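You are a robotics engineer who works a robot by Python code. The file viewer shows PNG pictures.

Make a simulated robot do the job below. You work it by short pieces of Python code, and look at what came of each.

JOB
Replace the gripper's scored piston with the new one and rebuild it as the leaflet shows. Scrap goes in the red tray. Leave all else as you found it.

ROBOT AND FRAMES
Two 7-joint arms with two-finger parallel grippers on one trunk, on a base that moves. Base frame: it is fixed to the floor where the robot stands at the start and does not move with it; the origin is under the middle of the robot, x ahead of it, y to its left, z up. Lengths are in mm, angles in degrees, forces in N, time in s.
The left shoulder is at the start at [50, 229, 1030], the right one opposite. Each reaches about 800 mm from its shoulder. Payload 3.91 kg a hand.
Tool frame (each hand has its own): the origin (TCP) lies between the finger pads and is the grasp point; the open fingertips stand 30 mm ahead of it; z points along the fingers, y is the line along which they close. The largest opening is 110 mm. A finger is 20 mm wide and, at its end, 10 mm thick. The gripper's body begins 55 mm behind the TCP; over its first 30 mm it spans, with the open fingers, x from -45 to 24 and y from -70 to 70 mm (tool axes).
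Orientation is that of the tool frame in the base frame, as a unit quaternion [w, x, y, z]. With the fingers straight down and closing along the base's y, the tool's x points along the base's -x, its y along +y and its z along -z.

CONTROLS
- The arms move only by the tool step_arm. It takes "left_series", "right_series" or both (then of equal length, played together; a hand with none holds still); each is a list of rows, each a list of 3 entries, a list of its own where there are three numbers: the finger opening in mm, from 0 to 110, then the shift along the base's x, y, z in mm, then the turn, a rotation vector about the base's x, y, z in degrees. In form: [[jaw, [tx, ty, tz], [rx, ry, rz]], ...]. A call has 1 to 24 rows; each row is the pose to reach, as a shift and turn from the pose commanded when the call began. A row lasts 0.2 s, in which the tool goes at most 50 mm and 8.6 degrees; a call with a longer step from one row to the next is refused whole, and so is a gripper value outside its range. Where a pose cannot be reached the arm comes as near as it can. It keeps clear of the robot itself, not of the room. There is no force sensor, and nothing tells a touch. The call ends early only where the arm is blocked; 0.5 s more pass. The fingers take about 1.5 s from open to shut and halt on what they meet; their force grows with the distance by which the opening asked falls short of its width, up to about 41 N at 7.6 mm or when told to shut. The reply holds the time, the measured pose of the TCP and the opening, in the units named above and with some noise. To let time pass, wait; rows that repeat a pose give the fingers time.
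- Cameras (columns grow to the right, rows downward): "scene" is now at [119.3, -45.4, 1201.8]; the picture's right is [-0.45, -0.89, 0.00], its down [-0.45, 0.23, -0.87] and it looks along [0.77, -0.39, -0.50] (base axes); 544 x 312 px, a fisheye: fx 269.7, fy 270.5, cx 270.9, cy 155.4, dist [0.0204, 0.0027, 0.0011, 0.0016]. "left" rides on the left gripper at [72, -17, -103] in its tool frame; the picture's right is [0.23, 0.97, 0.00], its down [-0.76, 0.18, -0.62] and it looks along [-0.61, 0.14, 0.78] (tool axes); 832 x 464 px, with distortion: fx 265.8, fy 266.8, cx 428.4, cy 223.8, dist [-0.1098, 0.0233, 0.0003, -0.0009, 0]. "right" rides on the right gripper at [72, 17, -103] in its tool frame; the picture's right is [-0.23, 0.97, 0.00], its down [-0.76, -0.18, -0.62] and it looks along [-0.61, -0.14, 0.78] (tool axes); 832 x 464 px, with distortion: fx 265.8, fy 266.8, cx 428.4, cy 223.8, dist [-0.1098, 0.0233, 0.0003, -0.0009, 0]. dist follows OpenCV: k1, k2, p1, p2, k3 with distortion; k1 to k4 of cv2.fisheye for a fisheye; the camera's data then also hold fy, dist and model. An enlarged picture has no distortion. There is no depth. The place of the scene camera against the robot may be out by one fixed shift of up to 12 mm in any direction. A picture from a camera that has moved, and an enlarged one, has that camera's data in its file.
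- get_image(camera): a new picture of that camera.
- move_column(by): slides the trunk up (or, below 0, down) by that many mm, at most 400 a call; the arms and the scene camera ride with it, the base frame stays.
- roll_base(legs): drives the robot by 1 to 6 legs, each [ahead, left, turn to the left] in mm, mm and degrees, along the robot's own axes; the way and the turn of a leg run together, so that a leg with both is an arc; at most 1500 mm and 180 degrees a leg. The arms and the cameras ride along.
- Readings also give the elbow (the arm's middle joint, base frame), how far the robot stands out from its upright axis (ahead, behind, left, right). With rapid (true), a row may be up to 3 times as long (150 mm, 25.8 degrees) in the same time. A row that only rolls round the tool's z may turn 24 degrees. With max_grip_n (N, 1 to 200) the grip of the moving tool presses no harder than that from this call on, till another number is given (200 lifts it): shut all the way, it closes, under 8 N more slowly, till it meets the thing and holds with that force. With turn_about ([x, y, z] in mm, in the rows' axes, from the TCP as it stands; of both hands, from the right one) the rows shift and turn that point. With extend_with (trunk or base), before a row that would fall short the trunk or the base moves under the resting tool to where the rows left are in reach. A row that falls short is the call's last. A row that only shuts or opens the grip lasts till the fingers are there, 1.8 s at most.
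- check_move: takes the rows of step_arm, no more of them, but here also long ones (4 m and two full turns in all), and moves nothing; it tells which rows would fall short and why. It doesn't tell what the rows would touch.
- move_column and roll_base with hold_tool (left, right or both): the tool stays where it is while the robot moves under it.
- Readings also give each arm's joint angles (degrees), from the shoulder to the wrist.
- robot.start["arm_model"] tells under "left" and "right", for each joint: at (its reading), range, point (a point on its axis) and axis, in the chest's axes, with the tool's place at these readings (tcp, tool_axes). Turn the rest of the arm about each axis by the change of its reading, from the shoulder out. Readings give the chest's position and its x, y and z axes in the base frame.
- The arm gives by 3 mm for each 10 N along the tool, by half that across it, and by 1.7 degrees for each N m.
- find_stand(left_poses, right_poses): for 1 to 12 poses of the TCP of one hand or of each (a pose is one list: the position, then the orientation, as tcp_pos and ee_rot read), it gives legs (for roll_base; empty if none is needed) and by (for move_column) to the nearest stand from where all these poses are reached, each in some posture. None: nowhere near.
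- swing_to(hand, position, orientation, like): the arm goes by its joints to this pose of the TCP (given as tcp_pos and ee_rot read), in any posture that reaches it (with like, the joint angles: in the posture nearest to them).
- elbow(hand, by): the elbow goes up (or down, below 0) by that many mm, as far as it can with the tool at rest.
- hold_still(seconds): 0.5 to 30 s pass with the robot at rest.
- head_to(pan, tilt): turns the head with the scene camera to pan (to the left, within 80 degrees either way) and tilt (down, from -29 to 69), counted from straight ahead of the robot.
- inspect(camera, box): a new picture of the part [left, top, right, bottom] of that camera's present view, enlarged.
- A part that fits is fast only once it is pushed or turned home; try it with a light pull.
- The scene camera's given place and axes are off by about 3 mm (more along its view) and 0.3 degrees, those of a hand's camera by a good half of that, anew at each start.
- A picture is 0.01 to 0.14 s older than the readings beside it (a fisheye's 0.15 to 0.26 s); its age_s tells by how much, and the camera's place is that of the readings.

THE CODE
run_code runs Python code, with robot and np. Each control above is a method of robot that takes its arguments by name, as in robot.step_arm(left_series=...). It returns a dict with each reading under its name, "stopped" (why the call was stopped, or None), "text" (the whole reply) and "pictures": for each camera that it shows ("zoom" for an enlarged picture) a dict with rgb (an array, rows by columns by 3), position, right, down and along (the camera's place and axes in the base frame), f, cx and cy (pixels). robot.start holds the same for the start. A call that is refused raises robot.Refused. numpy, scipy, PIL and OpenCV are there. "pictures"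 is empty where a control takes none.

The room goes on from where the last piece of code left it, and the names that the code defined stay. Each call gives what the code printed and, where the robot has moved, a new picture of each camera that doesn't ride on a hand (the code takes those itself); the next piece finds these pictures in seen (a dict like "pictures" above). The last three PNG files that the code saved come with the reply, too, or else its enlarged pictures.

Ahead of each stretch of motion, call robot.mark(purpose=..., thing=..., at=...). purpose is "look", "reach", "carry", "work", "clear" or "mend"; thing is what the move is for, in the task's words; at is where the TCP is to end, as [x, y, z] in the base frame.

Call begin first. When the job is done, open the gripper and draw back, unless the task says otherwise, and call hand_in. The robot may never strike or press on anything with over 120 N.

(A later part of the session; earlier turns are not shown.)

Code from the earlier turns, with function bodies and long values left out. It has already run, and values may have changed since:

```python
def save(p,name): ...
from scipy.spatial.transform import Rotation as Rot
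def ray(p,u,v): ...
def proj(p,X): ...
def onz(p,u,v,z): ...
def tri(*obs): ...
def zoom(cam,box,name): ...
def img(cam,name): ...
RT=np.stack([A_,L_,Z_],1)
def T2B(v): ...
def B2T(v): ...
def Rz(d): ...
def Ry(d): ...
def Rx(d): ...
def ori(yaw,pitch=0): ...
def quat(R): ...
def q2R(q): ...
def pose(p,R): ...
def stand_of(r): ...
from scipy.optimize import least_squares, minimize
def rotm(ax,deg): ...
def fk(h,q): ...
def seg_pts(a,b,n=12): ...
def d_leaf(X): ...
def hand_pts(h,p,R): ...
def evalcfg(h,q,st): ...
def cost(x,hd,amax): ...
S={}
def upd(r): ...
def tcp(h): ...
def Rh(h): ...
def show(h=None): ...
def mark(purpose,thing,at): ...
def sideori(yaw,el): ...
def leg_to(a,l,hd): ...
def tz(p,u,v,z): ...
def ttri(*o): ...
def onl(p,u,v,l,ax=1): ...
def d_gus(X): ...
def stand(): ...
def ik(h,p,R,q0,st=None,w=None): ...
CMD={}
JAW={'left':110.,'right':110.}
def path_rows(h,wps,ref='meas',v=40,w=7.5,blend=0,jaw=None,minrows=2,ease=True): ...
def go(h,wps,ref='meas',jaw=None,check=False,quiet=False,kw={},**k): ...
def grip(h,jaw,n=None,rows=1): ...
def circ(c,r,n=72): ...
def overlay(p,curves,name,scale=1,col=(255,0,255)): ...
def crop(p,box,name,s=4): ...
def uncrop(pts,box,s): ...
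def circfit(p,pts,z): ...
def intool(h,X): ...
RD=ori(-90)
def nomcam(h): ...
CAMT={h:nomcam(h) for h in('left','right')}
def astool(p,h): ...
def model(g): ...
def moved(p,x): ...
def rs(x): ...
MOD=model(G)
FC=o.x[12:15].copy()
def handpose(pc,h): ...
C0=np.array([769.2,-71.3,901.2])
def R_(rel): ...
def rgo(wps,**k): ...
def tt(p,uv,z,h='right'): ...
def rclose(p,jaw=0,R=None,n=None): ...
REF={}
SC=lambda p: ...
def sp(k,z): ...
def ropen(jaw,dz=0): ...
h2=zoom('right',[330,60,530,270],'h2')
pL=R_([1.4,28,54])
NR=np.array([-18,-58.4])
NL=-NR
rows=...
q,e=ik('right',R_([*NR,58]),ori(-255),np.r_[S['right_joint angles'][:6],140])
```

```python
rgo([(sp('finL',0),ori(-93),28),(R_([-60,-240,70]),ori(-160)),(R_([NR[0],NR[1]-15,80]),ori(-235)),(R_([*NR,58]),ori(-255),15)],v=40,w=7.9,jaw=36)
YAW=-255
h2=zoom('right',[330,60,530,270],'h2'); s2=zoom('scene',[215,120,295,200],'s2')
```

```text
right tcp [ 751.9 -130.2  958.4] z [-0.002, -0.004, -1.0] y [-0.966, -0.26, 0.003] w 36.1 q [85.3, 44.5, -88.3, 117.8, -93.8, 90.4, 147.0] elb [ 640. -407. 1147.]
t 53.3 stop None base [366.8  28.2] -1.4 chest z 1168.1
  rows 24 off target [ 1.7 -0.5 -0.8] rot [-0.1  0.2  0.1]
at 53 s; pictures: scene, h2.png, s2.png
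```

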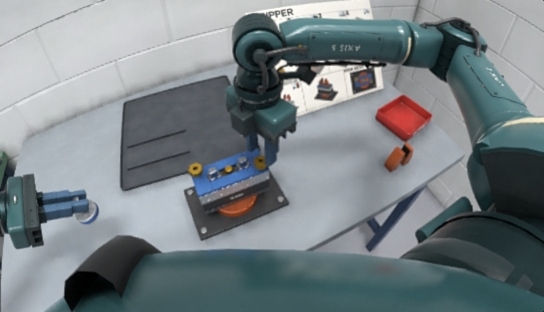

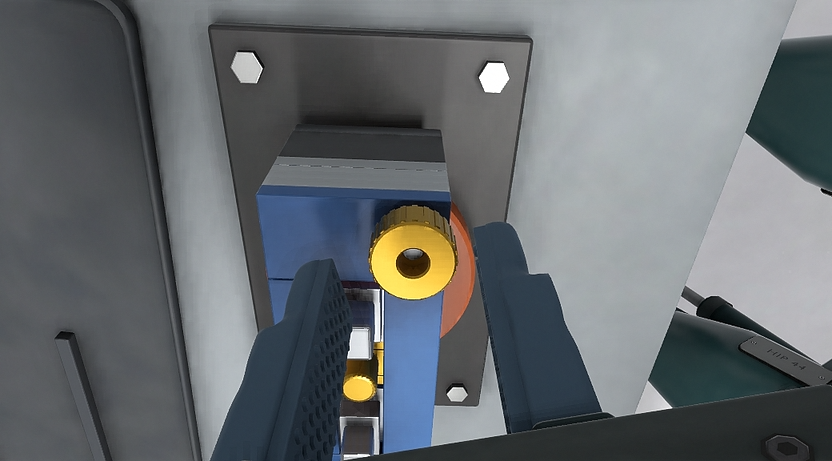

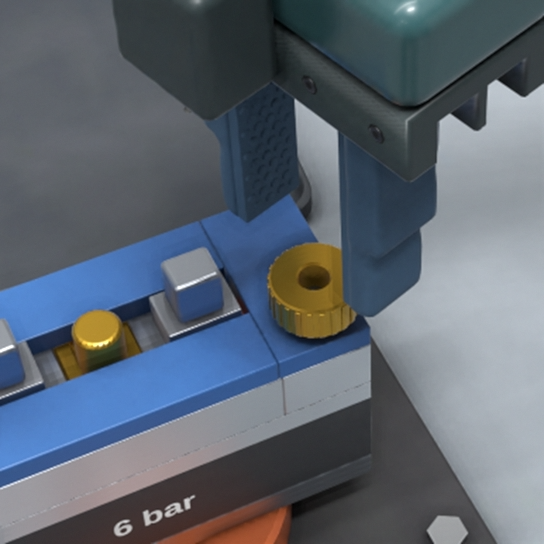

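```python
def camfrom(p,h,pos,R):
    """picture p as if the hand stood at pos (fixture frame), R (bench axes)"""
    q=dict(p); o_,M=CAMT[h]; q['position']=pos+R@o_; q['right'],q['down'],q['along']=(R@M).T; return q
def pnp(obs,h='right',tilt=0.3,verbose=True,init=None):
    """obs: list of (picture, name or point, u, v) -> hand in the fixture's frame"""
    p0,R0_=init if init is not None else (CMD[h][0]-C0,RT.T@CMD[h][1])
    def rs(x):
        R=Rot.from_rotvec(np.radians(x[3:])).as_matrix()@R0_; r=[]
        for p,k,u,v in obs: r+=list(proj(camfrom(p,h,p0+x[:3],R),MOD[k] if isinstance(k,str) else k)[0]-[u,v])
        return np.r_[r,x[:3]/5,x[3:5]/tilt,x[5]/1.0]
    o=least_squares(rs,np.zeros(6)); 
    if verbose: print('hand',(p0+o.x[:3]).round(2),'minus cmd',o.x[:3].round(2),'rot',o.x[3:].round(2),'res',o.fun[:2*len(obs)].round(1).tolist())
    return p0+o.x[:3],Rot.from_rotvec(np.radians(o.x[3:])).as_matrix()@R0_
pH,RH=pnp([(h2,'boltBR',247,67),(h2,'boltFR',493,77),(h2,'boltFL',457,393),(h2,'covBR',257,194),(h2,'covFR',451,202),(h2,'nutR',413,262)])
for z in (38,40,42): print(z,tt(h2,(413,262),z),np.linalg.norm(tt(h2,(370,262),z)-tt(h2,(456,262),z)))
pnp([(REF['finL_open'],'boltFL',248,12),(REF['finL_open'],'covFL',271,104),(REF['finL_open'],'covBL',489,47),(REF['finL_open'],'nutL',458,127)],init=(np.array([0,26.5,54]),RT.T@RD));
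p_=REF['finL_seated'];pnp([(p_,'boltFL',244,16),(p_,'covFL',264,111),(p_,'covBL',481,53),(p_,'nutL',450,135),(p_,'boltBR',546,330)],init=(np.array([1.4,28,54]),RT.T@RD));
p_=REF['finL_up'];pnp([(p_,'boltFL',267,7),(p_,'covFL',292,79),(p_,'covBL',468,34),(p_,'nutL',443,97),(p_,'boltBR',534,292)],init=(np.array([1.4,28,94]),RT.T@RD));
```

```text
hand [-16.95 -59.45  56.47] minus cmd [ 1.05 -1.05 -1.53] rot [-0.09  0.03  0.42] res [-0.2, -0.3, 0.8, -0.1, -0.3, 0.3, 0.5, 0.9, -1.1, -0.3, 0.4, -0.4]
38 [-0.54  0.8  38.  ] 24.36773648321334
40 [-1.59  0.56 40.  ] 24.7133781354575
42 [-2.64  0.31 42.  ] 25.059019787701658
hand [-1.92 24.48 51.55] minus cmd [-1.92 -2.02 -2.45] rot [0.2  0.04 0.05] res [0.2, -0.9, -0.5, 1.2, -0.6, 1.3, 0.9, -1.8]
hand [ 0.33 25.79 51.94] minus cmd [-1.07 -2.21 -2.06] rot [ 0.01 -0.06  0.22] res [-0.8, -1.1, 0.3, 0.3, -0.9, 2.9, 0.6, -2.6, 1.2, 0.5]
hand [ 0.48 27.01 93.51] minus cmd [-0.92 -0.99 -0.49] rot [ 0.08 -0.02  0.23] res [0.1, -1.2, 0.3, 1.7, -0.7, 0.7, 0.3, -1.7, 0.0, 0.5]
at 53 s; pictures: none, as the robot has not moved
```

```python
def roll(deg,dz=0,jaw=None,step=22,shift=(0,0),lift=0):
    global YAW
    h='right'; p0,R=CMD[h]; n=int(np.ceil(abs(deg)/step))+1; wt=np.ones(n); wt[0]=wt[-1]=0.5; f=np.cumsum(wt)/wt.sum(); j=JAW[h] if jaw is None else jaw
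    d=np.array([shift[0],shift[1],dz])
    rows=[[float(j),[float(x) for x in T2B(d*t+[0,0,lift*min(1,4*t,4*(1-t))])],[0,0,float(deg*t)]] for t in f]
    r=upd(robot.step_arm(right_series=rows)); YAW+=deg; CMD[h]=(p0+d,ori(YAW)); JAW[h]=j
    print('roll',deg,'w',S['right_width'],'off',(tcp(h)-CMD[h][0]).round(1),'rot',Rot.from_matrix(Rh(h)@CMD[h][1].T).as_rotvec(degrees=True).round(1),'j7',S['right_joint angles'][6],r['stopped'],'t',S['time_s'])
    if r['stopped']: print(r['text'])
    return r
pNR=R_([NR[0]-1.0,NR[1]+1.1,38.5])
rgo([(pNR,ori(-255))],v=12)
rclose(pNR)
n0=zoom('right',[360,120,500,250],'h2'); sn0=zoom('scene',[235,135,285,185],'s2')
```

```text
right tcp [ 750.6 -129.9  938.7] z [0.0, -0.004, -1.0] y [-0.965, -0.264, 0.001] w 36.1 q [83.2, 44.3, -90.5, 117.6, -96.8, 87.9, 147.0] elb [ 640. -408. 1144.]
t 54.4 stop None base [366.8  28.2] -1.4 chest z 1171.7
  rows 3 off target [ 1.4 -1.3 -1. ] rot [-0.2  0.1  0.3]
width 23.3 off [-0.  -0.1  0.2] None t 55.1
at 55 s; pictures: scene, h2.png, s2.png
```

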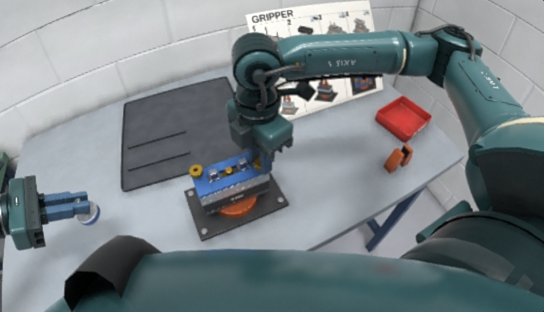

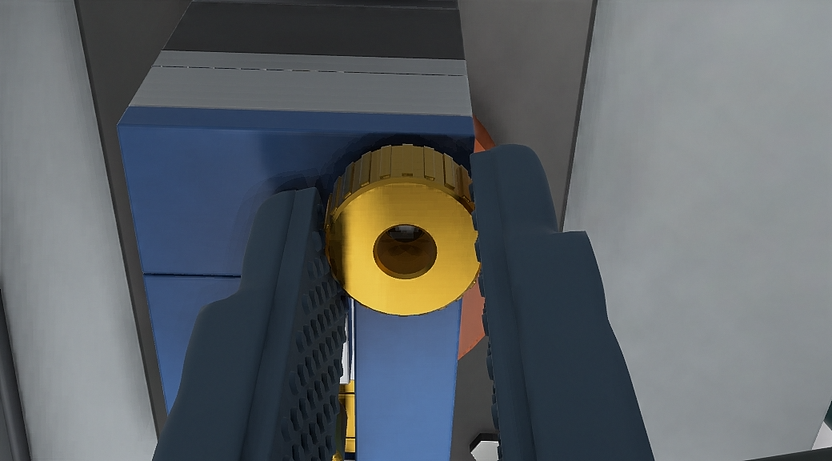

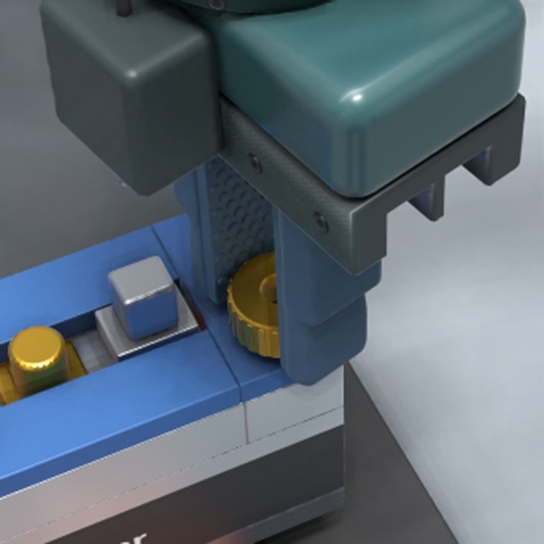

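```python
pH,RH=pnp([(n0,'covBR',118,125),(n0,'covFR',473,136),(n0,'nutR',405,251)],tilt=0.1)
for z in (18,20,22): print(z,tt(n0,(405,251),z),np.linalg.norm(tt(n0,(374,251),z)-tt(n0,(437,251),z)))
c=SC(sn0)
for nm,uv,a_ in [('shoulder FL',(118,358),-9),('shoulder FR',(198,328),-9),('tenon FL top',(122,302),-6),('tenon FR top',(173,285),-6),('cover edge',(243,387),-28.5)]: print(nm,onl(c,*uv,FC[0]+a_,0)-FC)
# shoulder and tenon heights from the left and the scene camera
ll=zoom('left',[425,10,525,100],'l2')
```

```text
hand [-18.19 -57.44  37.02] minus cmd [ 0.81 -0.14 -1.48] rot [ 0.01 -0.01  0.29] res [-0.5, 0.2, -0.0, 1.0, 0.5, -1.2]
18 [ 2.12  0.31 18.  ] 9.569146466079676
20 [ 0.94  0.02 20.  ] 9.72731417626281
22 [-0.24 -0.27 22.  ] 9.885481886445945
shoulder FL [ -9.   -17.63   5.01]
shoulder FR [ -9.   -39.17   5.  ]
tenon FL top [ -6.   -21.39  21.87]
tenon FR top [ -6.   -34.76  21.23]
cover edge [-28.5  -42.7    1.92]
at 55 s; pictures: l2.png
```

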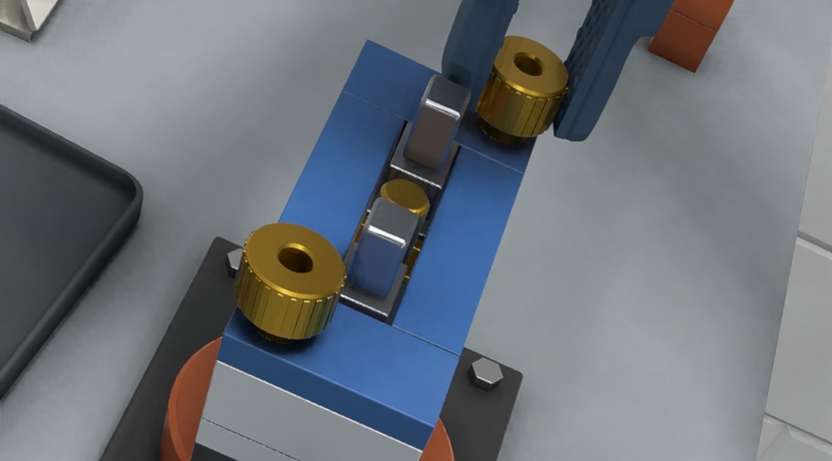

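```python
def roll(deg,dz=0,jaw=None,step=22,shift=(0,0),lift=0,ecc=0):
    global YAW
    h='right'; p0,R=CMD[h]; n=int(np.ceil(abs(deg)/step))+1; wt=np.ones(n); wt[0]=wt[-1]=0.5; f=np.cumsum(wt)/wt.sum(); j=JAW[h] if jaw is None else jaw
    d=np.array([shift[0],shift[1],dz]); ex=(RT.T@R)[:,0]*ecc
    off=lambda t: d*t+ex-Rz(deg*t)@ex+[0,0,lift*min(1,6*t,6*(1-t))]
    rows=[[float(j),[float(x) for x in T2B(off(t))],[0,0,float(deg*t)]] for t in f]
    r=upd(robot.step_arm(right_series=rows)); YAW+=deg; CMD[h]=(p0+off(1.0),ori(YAW)); JAW[h]=j
    print('roll',deg,'w',S['right_width'],'off',(tcp(h)-CMD[h][0]).round(1),'rot',Rot.from_matrix(Rh(h)@CMD[h][1].T).as_rotvec(degrees=True).round(1),'j7',S['right_joint angles'][6],r['stopped'],'t',S['time_s'])
    if r['stopped']: print(r['text'])
    return r
mark('work','right knurled nut',CMD['right'][0])
try:
    roll(300,dz=1.5,ecc=0.8,step=21)
except robot.Refused as e: print(e)
n1=zoom('right',[360,120,500,250],'h2'); sn1=zoom('scene',[235,135,285,185],'s2'); ll1=zoom('left',[425,10,525,100],'l2')
```

```text
roll 300 w 23.3 off [3.  0.3 0.1] rot [0.1 0.1 0.1] j7 -152.8 None t 58.7
at 59 s; pictures: scene, h2.png, s2.png, l2.png
```

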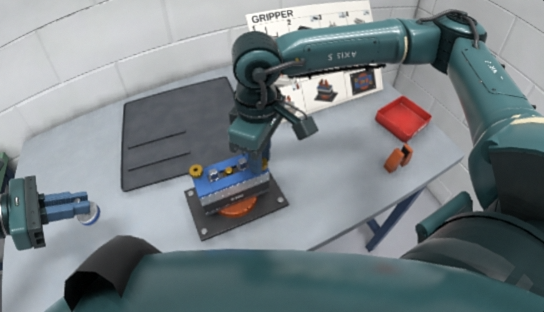

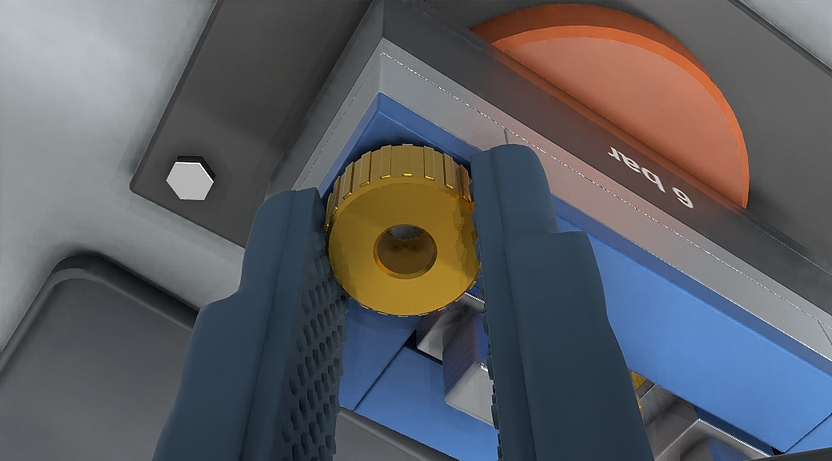

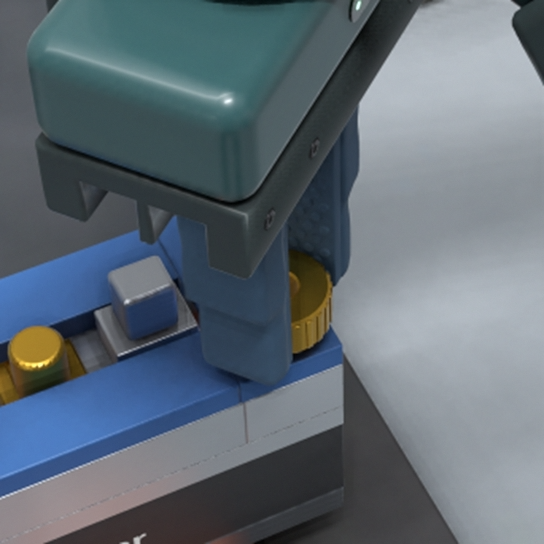

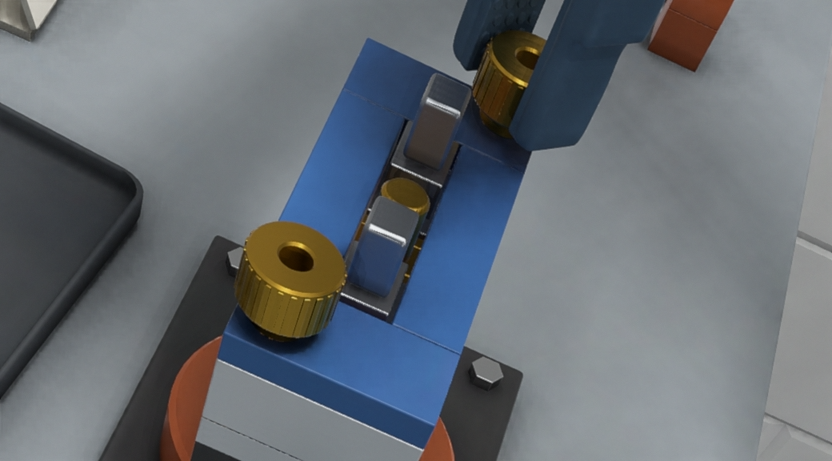

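```python
pnp([(n1,'covFR',380,92),(n1,'boltBR',190,181),(n1,'housFRbot',384,38)],tilt=0.1)
def heightL(p,uv,ref_uv,xy):
    """height of a point over xy, from a left picture that is tied to cover corner BR"""
    t=proj(p,T2B(FC+MOD['covBR']))[0]; o,d=ray(p,uv[0]+t[0]-ref_uv[0],uv[1]+t[1]-ref_uv[1]); o=B2T(o)-FC; d=B2T(d)
    s=((np.array(xy)-o[:2])@d[:2])/(d[:2]@d[:2]); return (o+s*d).round(2)
print(heightL(ll,(528,64),(366,39),NR),heightL(ll1,(531,57),(367,38),NR))
print('cmd',CMD['right'][0]-C0)
ropen(33)
tg=R_([NR[0]-0.5,NR[1]+0.5,40.0])
d=tg-CMD['right'][0]
roll(-300,dz=d[2],shift=d[:2],lift=12,step=22)
n2=zoom('right',[330,60,530,270],'h2'); ll2=zoom('left',[425,10,525,100],'l2')
```

```text
hand [-16.33 -57.33  40.72] minus cmd [1.89 0.18 0.72] rot [-0.08  0.5  -0.32] res [-0.8, 8.2, 2.5, -3.4, -0.8, -7.3]
[-18.3  -58.39  16.81] [-18.12 -58.4   18.29]
cmd [-18.23 -57.51  40.  ]
open 33.1 off [0.9 0.8 0.3] None
Traceback (most recent call last):
  File "code51", line 12, in <module>
    roll(-300,dz=d[2],shift=d[:2],lift=12,step=22)
    ~~~~^^^^^^^^^^^^^^^^^^^^^^^^^^^^^^^^^^^^^^^^^^
  File "code50", line 8, in roll
    r=upd(robot.step_arm(right_series=rows)); YAW+=deg; CMD[h]=(p0+off(1.0),ori(YAW)); JAW[h]=j
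          ~~~~~~~~~~~~~~^^^^^^^^^^^^^^^^^^^
Refused: row 1 steps farther than a row can; nothing moved
at 59 s; pictures: scene
```

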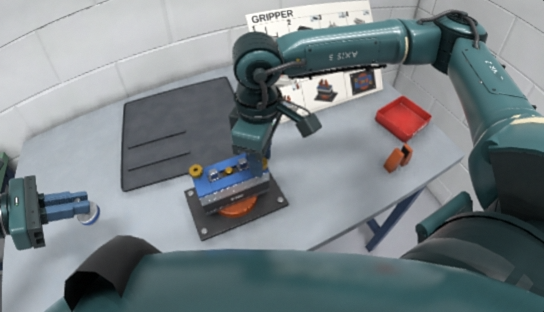

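```python
def roll(deg,dz=0,jaw=None,step=22,shift=(0,0),lift=0,ecc=0,kw={}):
    global YAW
    h='right'; p0,R=CMD[h]; n=int(np.ceil(abs(deg)/step))+1; wt=np.ones(n); wt[0]=wt[-1]=0.5; f=np.cumsum(wt)/wt.sum(); j=JAW[h] if jaw is None else jaw
    d=np.array([shift[0],shift[1],dz]); ex=(RT.T@R)[:,0]*ecc
    off=lambda t: d*t+ex-Rz(deg*t)@ex+[0,0,lift*min(1,8*t,8*(1-t))]
    rows=[[float(j),[float(x) for x in T2B(off(t))],[0,0,float(deg*t)]] for t in f]
    k=dict(kw)
    if lift: k['rapid']=True
    r=upd(robot.step_arm(right_series=rows,**k)); YAW+=deg; CMD[h]=(p0+off(1.0),ori(YAW)); JAW[h]=j
    print('roll',deg,'w',S['right_width'],'off',(tcp(h)-CMD[h][0]).round(1),'rot',Rot.from_matrix(Rh(h)@CMD[h][1].T).as_rotvec(degrees=True).round(1),'j7',S['right_joint angles'][6],r['stopped'],'t',S['time_s'])
    if r['stopped']: print(r['text'])
    return r
roll(-300,dz=d[2],shift=d[:2],lift=12,step=22)
n2=zoom('right',[330,60,530,270],'h2'); ll2=zoom('left',[425,10,525,100],'l2')
```

```text
roll -300 w 33.1 off [ 0.3  0.5 -0.5] rot [ 0.1 -0.2  0.1] j7 147.1 None t 62.9
at 63 s; pictures: scene, h2.png, l2.png
```

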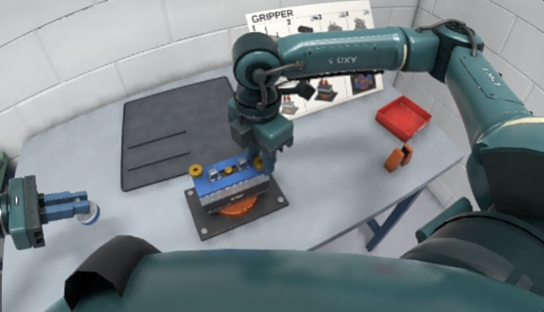

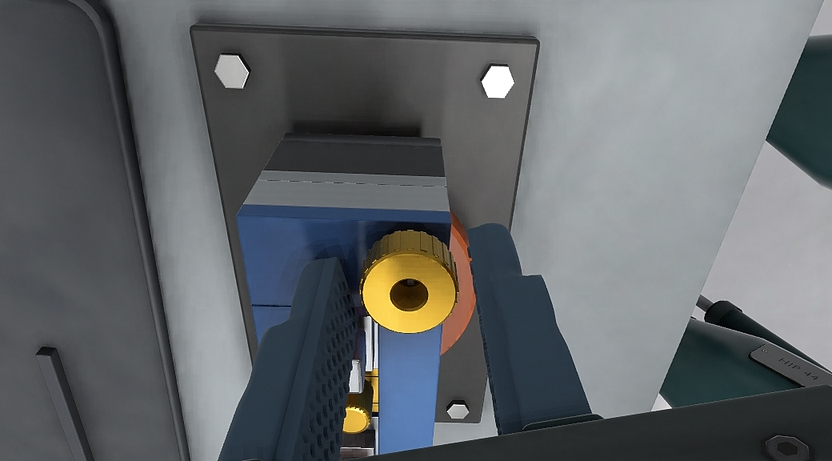

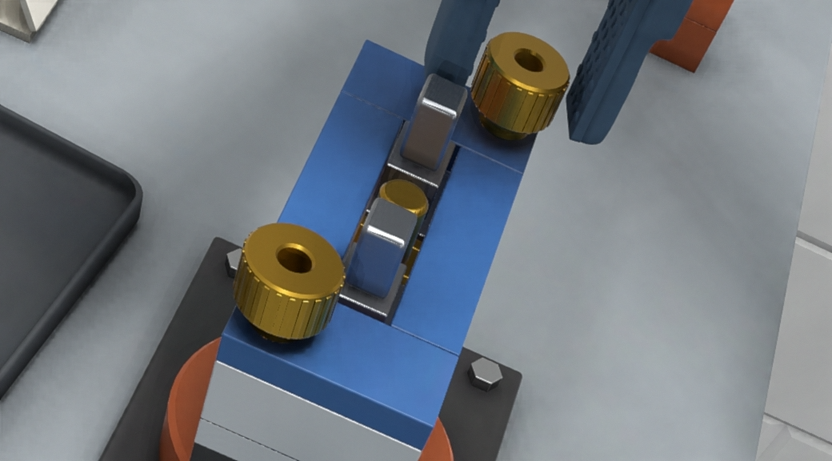

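```python
pnp([(n2,'boltBR',231,71),(n2,'boltFR',497,81),(n2,'boltFL',457,410),(n2,'covBR',237,214),(n2,'covFR',450,223)])
print(heightL(ll2,(529,60),(366,39),NR), tt(n2,(409,294),20.5))
rclose(CMD['right'][0])
roll(300,dz=3.3,step=21)
n3=zoom('right',[360,120,500,250],'h2'); ll3=zoom('left',[425,10,525,100],'l2')
```

```text
hand [-18.13 -57.91  38.29] minus cmd [ 0.37 -0.01 -1.71] rot [0.17 0.05 0.4 ] res [0.3, -0.6, -0.2, 0.1, -0.0, 0.7, 0.3, 0.9, -0.4, -0.9]
[-18.12 -58.4   17.8 ] [-0.12 -0.2  20.5 ]
width 23.3 off [ 0.3  0.6 -0.5] None t 63.4
roll 300 w 23.3 off [ 1.5  0.7 -3.7] rot [ 0.  -0.1  0.2] j7 -152.6 None t 67.0
at 67 s; pictures: scene, h2.png, l2.png
```

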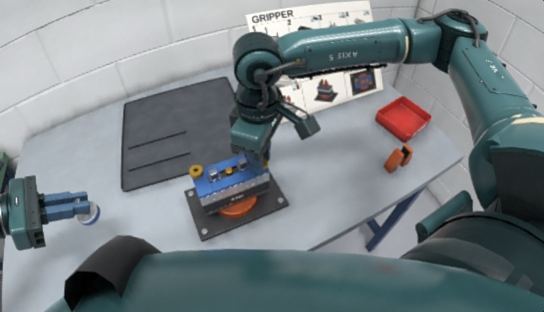

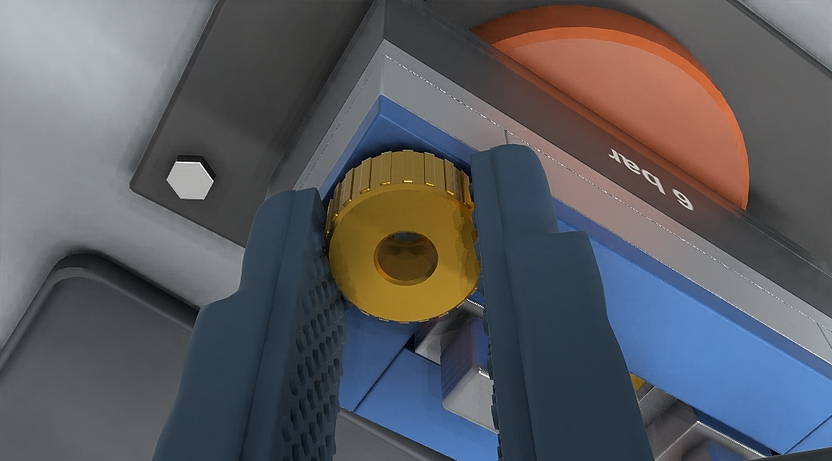

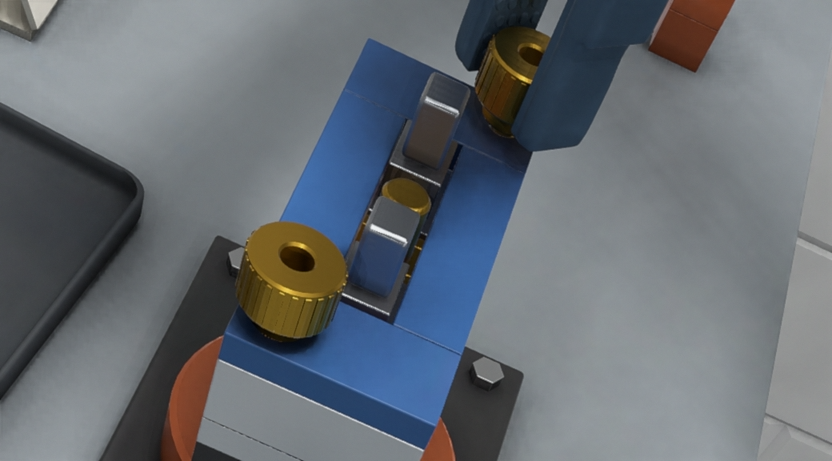

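```python
TURN={'R':600.,'L':0.}; PITCH=1.25
def zoff():
    p=robot.get_image(camera='right')['pictures']['right']
    zc=p['position'][2]-103.0
    return (tcp('right')[2]+zc)/2-CMD['right'][0][2]
def unscrew_stroke(side,xy,y0,deg,pull=3.0):
    z=38.5+PITCH*TURN[side]/360
    ropen(30.5)
    tg=R_([xy[0],xy[1],z]); d=tg-CMD['right'][0]
    roll(y0-YAW,dz=d[2],shift=d[:2],lift=15,step=23)
    rclose(CMD['right'][0])
    roll(deg,dz=PITCH*deg/360+pull,step=22); TURN[side]+=deg
    zo=zoff(); print('  turned',TURN[side],'z off',round(zo,2)); return zo
xyR=NR+[-0.7,0.5]
for i in range(2):
    zo=unscrew_stroke('R',xyR,-269,322)
    n3=zoom('right',[360,120,500,250],'h2_%d'%i)
    if zo>-2: break
ll3=zoom('left',[425,10,525,100],'l2')
```

```text
open 30.4 off [-0.6 -1.3 -0.2] None
roll -314 w 30.4 off [-0.2 -1.6 -0.2] rot [ 0.1 -0.1 -0.2] j7 161.3 None t 71.0
width 23.7 off [-0.3 -1.2 -0.2] None t 71.6
roll 322 w 23.7 off [-0.4  0.4 -2.5] rot [-0.2 -0.2  0.3] j7 -160.3 None t 75.2
  turned 922.0 z off -2.95
open 30.7 off [-1.7  0.2 -0. ] None
roll -322 w 30.7 off [1.3 0.6 0.3] rot [-0.1  0.1 -0.2] j7 162.1 None t 79.4
width 23.6 off [2.  0.5 0.2] None t 79.9
roll 322 w 23.6 off [ 0.9  0.9 -2.2] rot [ 0.1 -0.2  0. ] j7 -160.2 None t 83.5
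  turned 1244.0 z off -2.12
at 83 s; pictures: scene, h2_0.png, h2_1.png, l2.png
```

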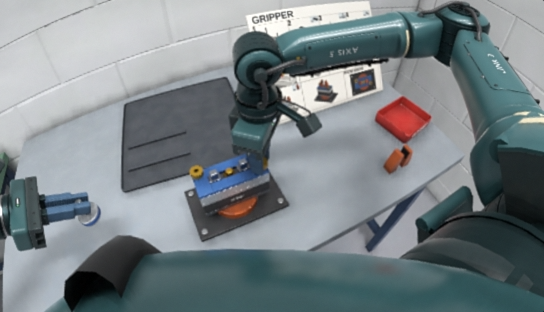

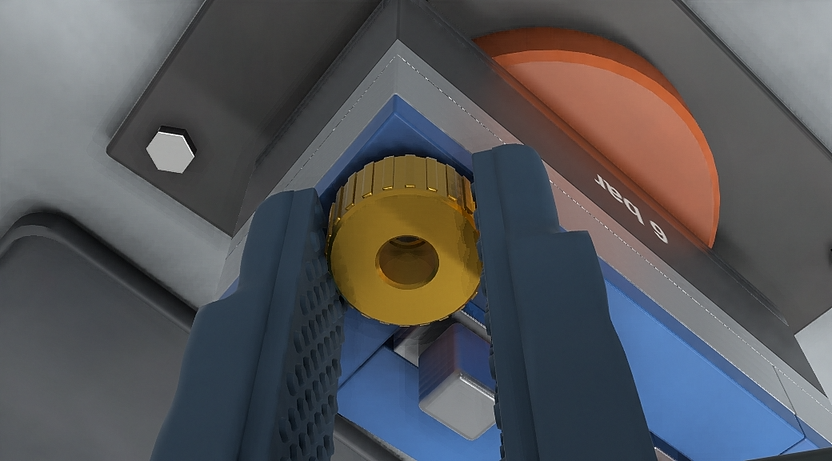

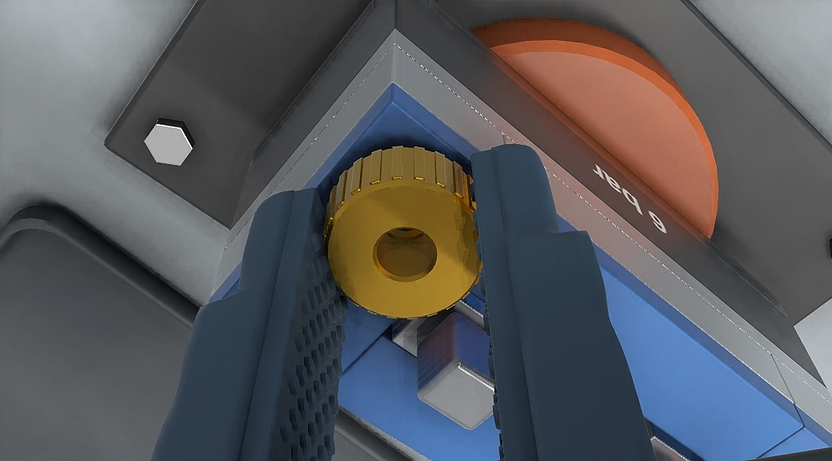

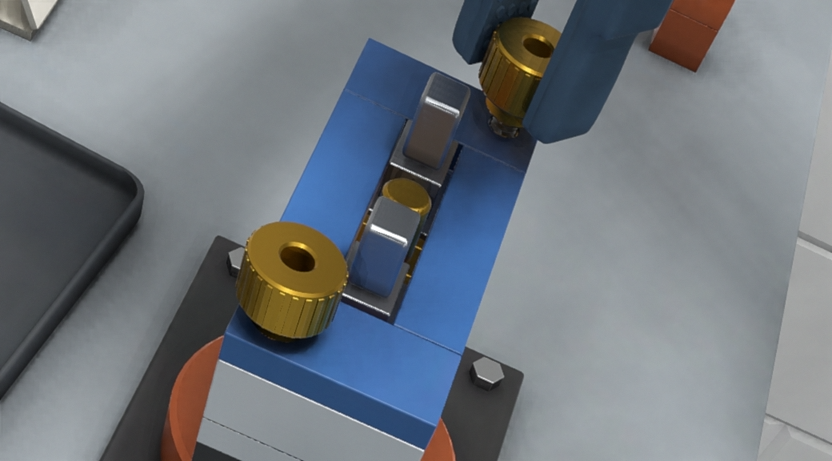

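```python
print(heightL(ll3,(538,46),(369,38),NR))
zo=unscrew_stroke('R',xyR,-269,322,pull=3.5)
n3=zoom('right',[360,120,500,250],'h2'); ll3=zoom('left',[470,10,510,50],'l2')
```

```text
[-18.07 -58.4   20.99]
open 30.7 off [-0.5  1.3 -0. ] None
roll -322 w 30.7 off [0.1 1.4 0.3] rot [ 0.   0.  -0.2] j7 162.0 None t 87.5
width 23.2 off [0.6 1.5 0.2] None t 88.0
roll 322 w 23.2 off [-0.4  1.   0.2] rot [ 0.3 -0.1  0.2] j7 -160.5 None t 91.6
  turned 1566.0 z off -0.54
at 92 s; pictures: scene, h2.png, l2.png
```

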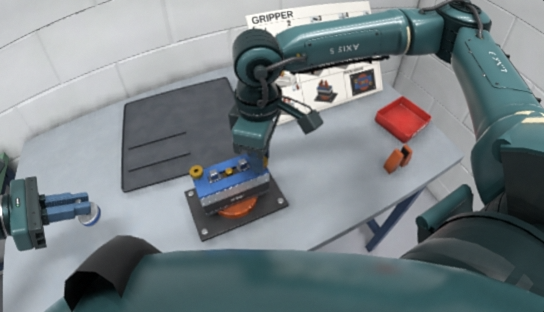

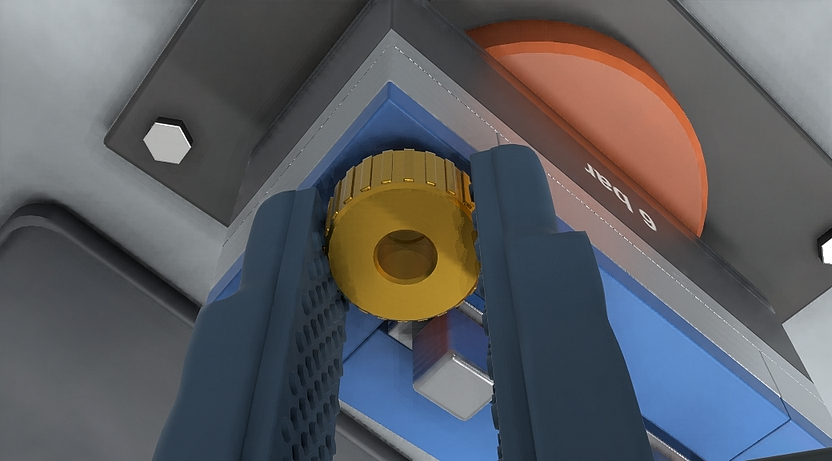

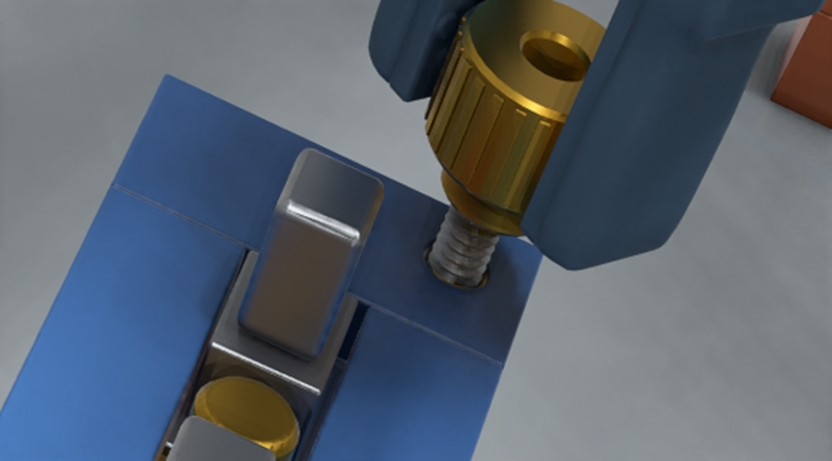

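```python
print(heightL(ll3,(557,54),(166,75),NR),'threaded would be',16.8+1.25*TURN['R']/360)
print(tt(n3,(405,255),20.5), CMD['right'][0]-C0)
```

```text
[-19.27 -58.36  25.78] threaded would be 22.2375
[-0.05 -0.22 20.5 ] [-18.7  -57.9   47.44]
at 92 s; pictures: none, as the robot has not moved
```

```python
TAB=-101.3
p0=CMD['right'][0]
mark('carry','right knurled nut',sp('nutR',TAB+36.8))
rgo([(p0+[0,0,22],ori(53),12),(R_([-45,-170,72]),ori(0)),(R_([-85,-320,-10]),ori(-75)),(sp('nutR',-42),ori(-90),28),(sp('nutR',TAB+36.8),ori(-90),12)],v=42,w=8.0)
REF['nutR_down']=zoom('right',[360,120,500,250],'h2')
mark('clear','right knurled nut',sp('nutR',-20))
ropen(36)
REF['nutR_rel']=zoom('right',[360,120,500,250],'h3')
q,e=ik('right',R_([*NL,58]),ori(-250),np.r_[85,25,-90,100,-93,89,140]); print(q.round(0),e)
```

```text
right tcp [ 677.5 -405.9  836.8] z [-0.002, 0.001, -1.0] y [1.0, -0.003, -0.002] w 23.2 q [83.0, 87.9, -112.0, 113.2, -102.5, 63.7, -62.9] elb [ 434. -510. 1163.]
t 96.6 stop None base [366.8  28.2] -1.4 chest z 1175.1
  rows 23 off target [-0.7  1.4  0.1] rot [ 0.1  0.1 -0.2]
open 36.2 off [-0.7  1.2  0. ] None
[ 86.  21. -90. 100. -94.  89. 148.] 0.0013168719891532676
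at 97 s; pictures: scene, h2.png, h3.png
```

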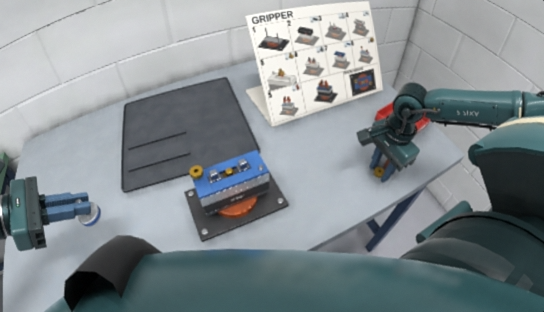

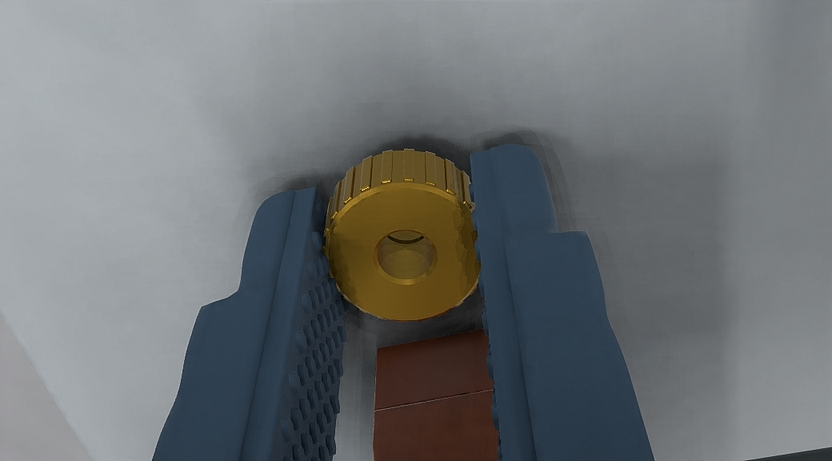

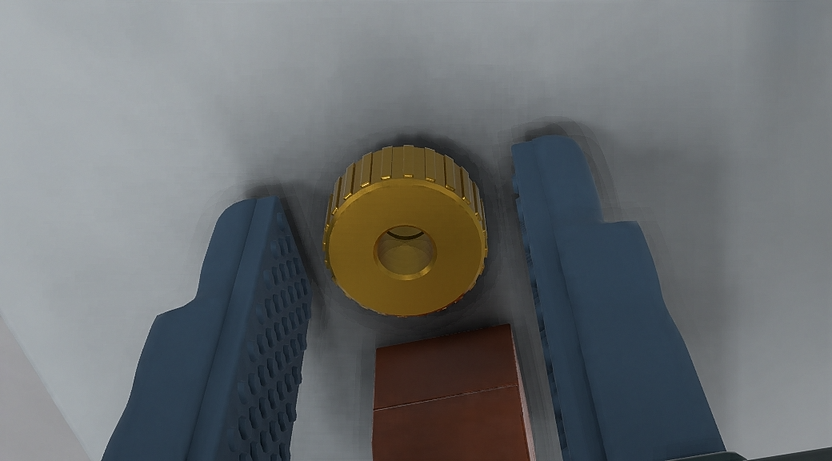

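```python
mark('reach','left knurled nut',R_([*NL,38.5]))
rgo([(sp('nutR',-20),ori(-94),28),(R_([-60,-200,70]),ori(-150)),(R_([NL[0],NL[1]-25,80]),ori(-242)),(R_([*NL,56]),ori(-262),15)],v=42,w=8.1,jaw=33)
YAW=-262
h2=zoom('right',[330,60,530,270],'h2'); ll=zoom('left',[425,10,525,100],'l2')
```

```text
right tcp [786.7 -11.7 958.4] z [-0.005, -0.004, -1.0] y [-0.99, -0.139, 0.005] w 33.3 q [96.7, 20.5, -101.9, 100.2, -85.3, 79.8, 159.5] elb [ 706. -300. 1200.]
t 102.3 stop None base [366.8  28.1] -1.4 chest z 1170.0
  rows 24 off target [0.5 1.2 1.2] rot [-0.1  0.3 -0. ]
at 102 s; pictures: scene, h2.png, l2.png
```

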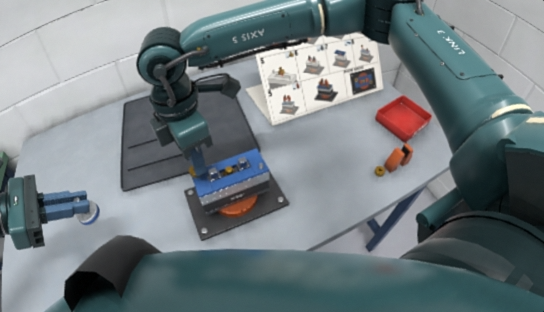

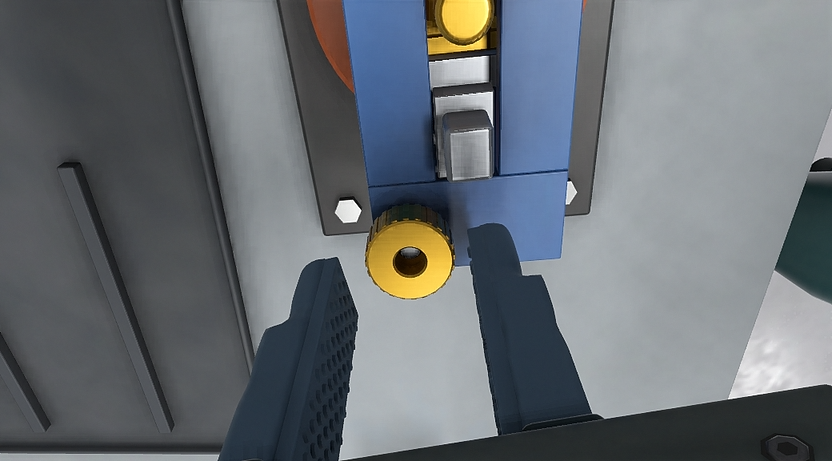

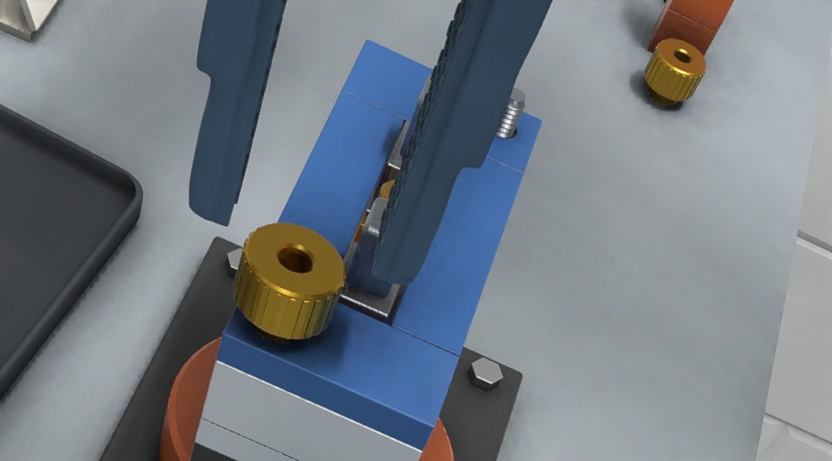

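```python
pH,RH=pnp([(h2,'boltBL',347,210),(h2,'covFL',560,258),(h2,'nutL',409,261)],tilt=0.15)
print('stud top',heightL(ll,(517,94),(366,40),NR))
for z in (38,39,40,41): print(z,tt(h2,(409,261),z),np.linalg.norm(tt(h2,(366,261),z)-tt(h2,(453,261),z)))
```

```text
hand [17.84 58.36 54.55] minus cmd [-0.16 -0.04 -1.45] rot [-0.06 -0.02  0.61] res [-0.1, -0.5, -0.2, -0.6, 0.2, 0.8]
stud top [-18.5  -58.39   9.26]
38 [ 0.03 -0.23 38.  ] 24.620248349457924
39 [-0.49 -0.36 39.  ] 24.79486003987961
40 [-1.01 -0.49 40.  ] 24.9694717303013
41 [-1.53 -0.62 41.  ] 25.144083420722986
at 102 s; pictures: none, as the robot has not moved
```

```python
xyL=NL+[0.1,0.0]
rgo([(R_([*xyL,38.5]),ori(-262))],v=12,quiet=True)
rclose(CMD['right'][0])
n0=zoom('right',[360,120,500,250],'h2'); print(tt(n0,(406,255),20.3))
mark('work','left knurled nut',CMD['right'][0])
roll(322,dz=1.1,step=22); TURN['L']=322
n1=zoom('right',[360,120,500,250],'h3'); ll1=zoom('left',[425,10,525,100],'l2')
```

```text
width 23.7 off [-0.3 -0.3  0.3] None t 103.7
[ 0.03 -0.04 20.3 ]
roll 322 w 23.5 off [-1.5 -0.8 -0.9] rot [0.  0.3 0.1] j7 -162.3 None t 107.3
at 107 s; pictures: scene, h2.png, h3.png, l2.png
```

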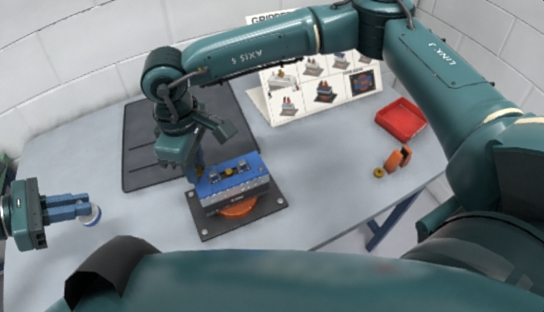

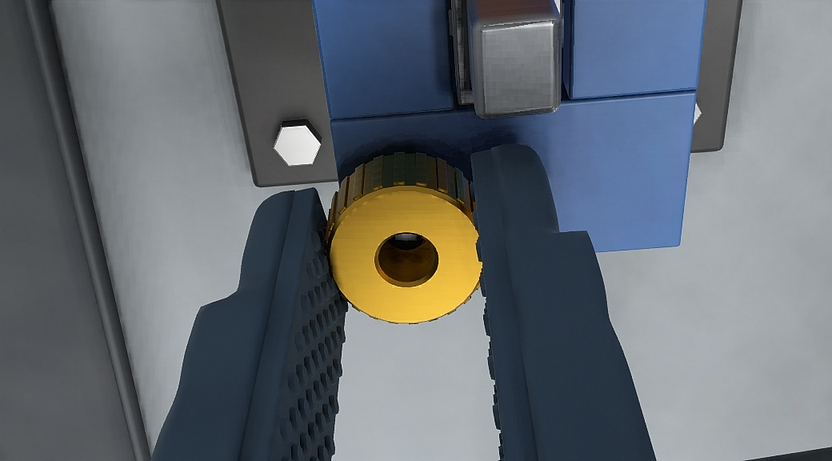

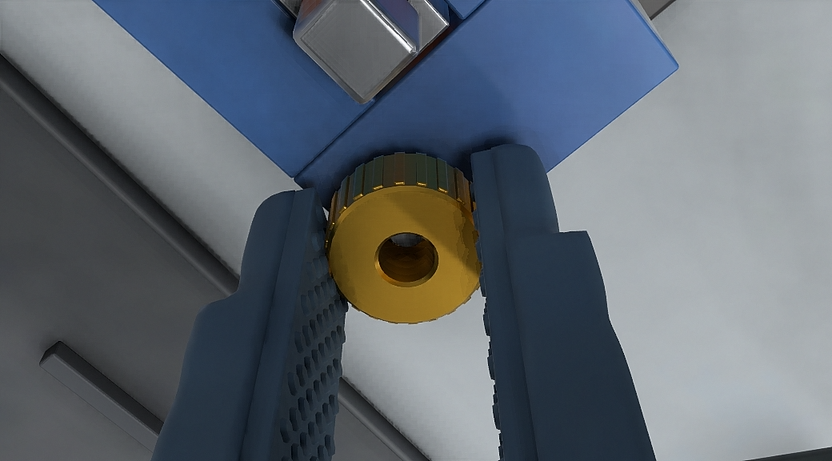

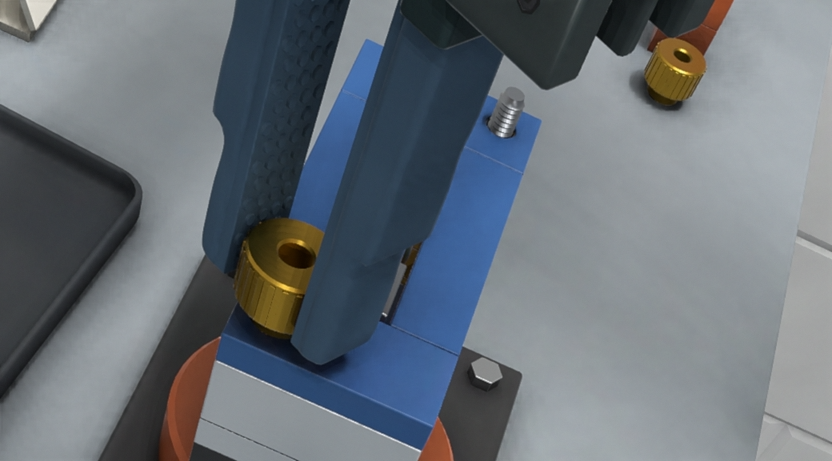

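```python
for i in range(3):
    zo=unscrew_stroke('L',xyL,-264,324,pull=3.5 if i==2 else 0)
n3=zoom('right',[360,120,500,250],'h2'); ll3=zoom('left',[425,10,525,100],'l2')
```

```text
open 30.4 off [0.6 0.8 0.6] None
roll -324 w 30.4 off [-2.3  0.8 -0.8] rot [-0.2 -0.1 -0.2] j7 162.1 None t 111.6
width 23.4 off [-1.9  0.9 -0.9] None t 112.3
roll 324 w 23.3 off [ 0.4  0.2 -1. ] rot [-0.1 -0.   0.4] j7 -162.4 None t 116.0
  turned 646 z off -0.54
open 30.3 off [-0.2  0.3  0.3] None
roll -324 w 30.3 off [ 1.9  0.7 -0.9] rot [ 0.  -0.3 -0.2] j7 161.8 None t 120.1
width 23.6 off [ 1.1 -0.6 -1.5] None t 120.7
roll 324 w 23.6 off [-0.3 -0.7 -0.7] rot [-0.1 -0.  -0. ] j7 -162.1 None t 124.3
  turned 970 z off -0.62
open 30.3 off [-0.4  0.3  0.3] None
roll -324 w 30.3 off [ 2.2  0.3 -2. ] rot [-0.1 -0.2 -0.2] j7 161.6 None t 128.4
width 23.8 off [-1.   0.3  0.1] None t 129.1
roll 324 w 23.8 off [ 0.5  0.6 -4.9] rot [-0.  -0.3 -0. ] j7 -161.9 None t 132.7
  turned 1294 z off -3.94
at 133 s; pictures: scene, h2.png, l2.png
```

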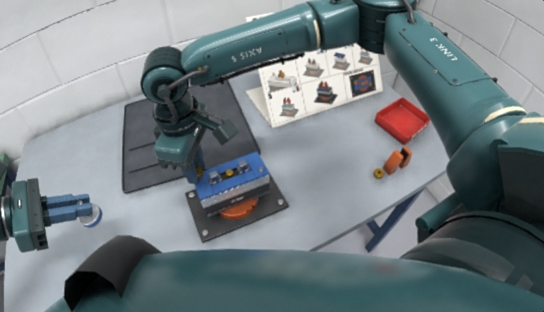

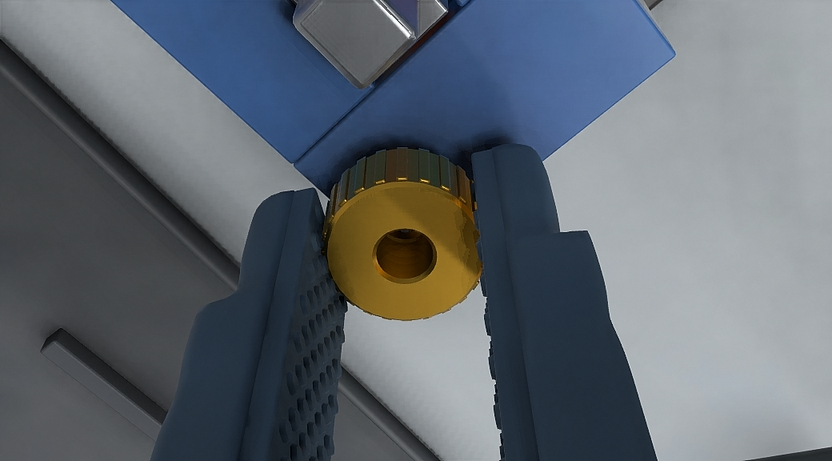

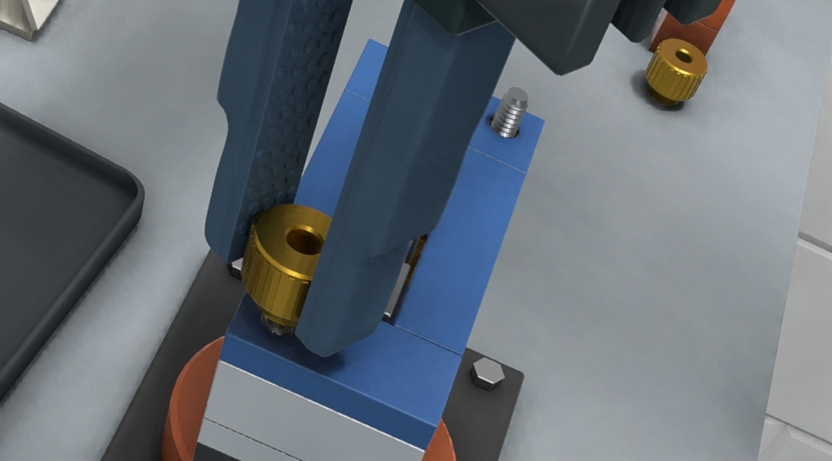

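```python
zo=unscrew_stroke('L',xyL,-264,280,pull=3.5)
n3=zoom('right',[360,120,500,250],'h2'); ll3=zoom('left',[425,10,525,100],'l2')
```

```text
open 31.0 off [ 0.3 -0.2 -0.1] None
roll -324 w 31.0 off [ 1.3 -1.3 -0.7] rot [ 0.   0.  -0.2] j7 160.7 None t 137.0
width 23.9 off [ 0.3 -0.6 -0.7] None t 137.5
roll 280 w 23.9 off [-0.4  0.1 -0.6] rot [ 0.1 -0.1  0.2] j7 -118.3 None t 140.9
  turned 1574 z off -0.92
at 141 s; pictures: scene, h2.png, l2.png
```

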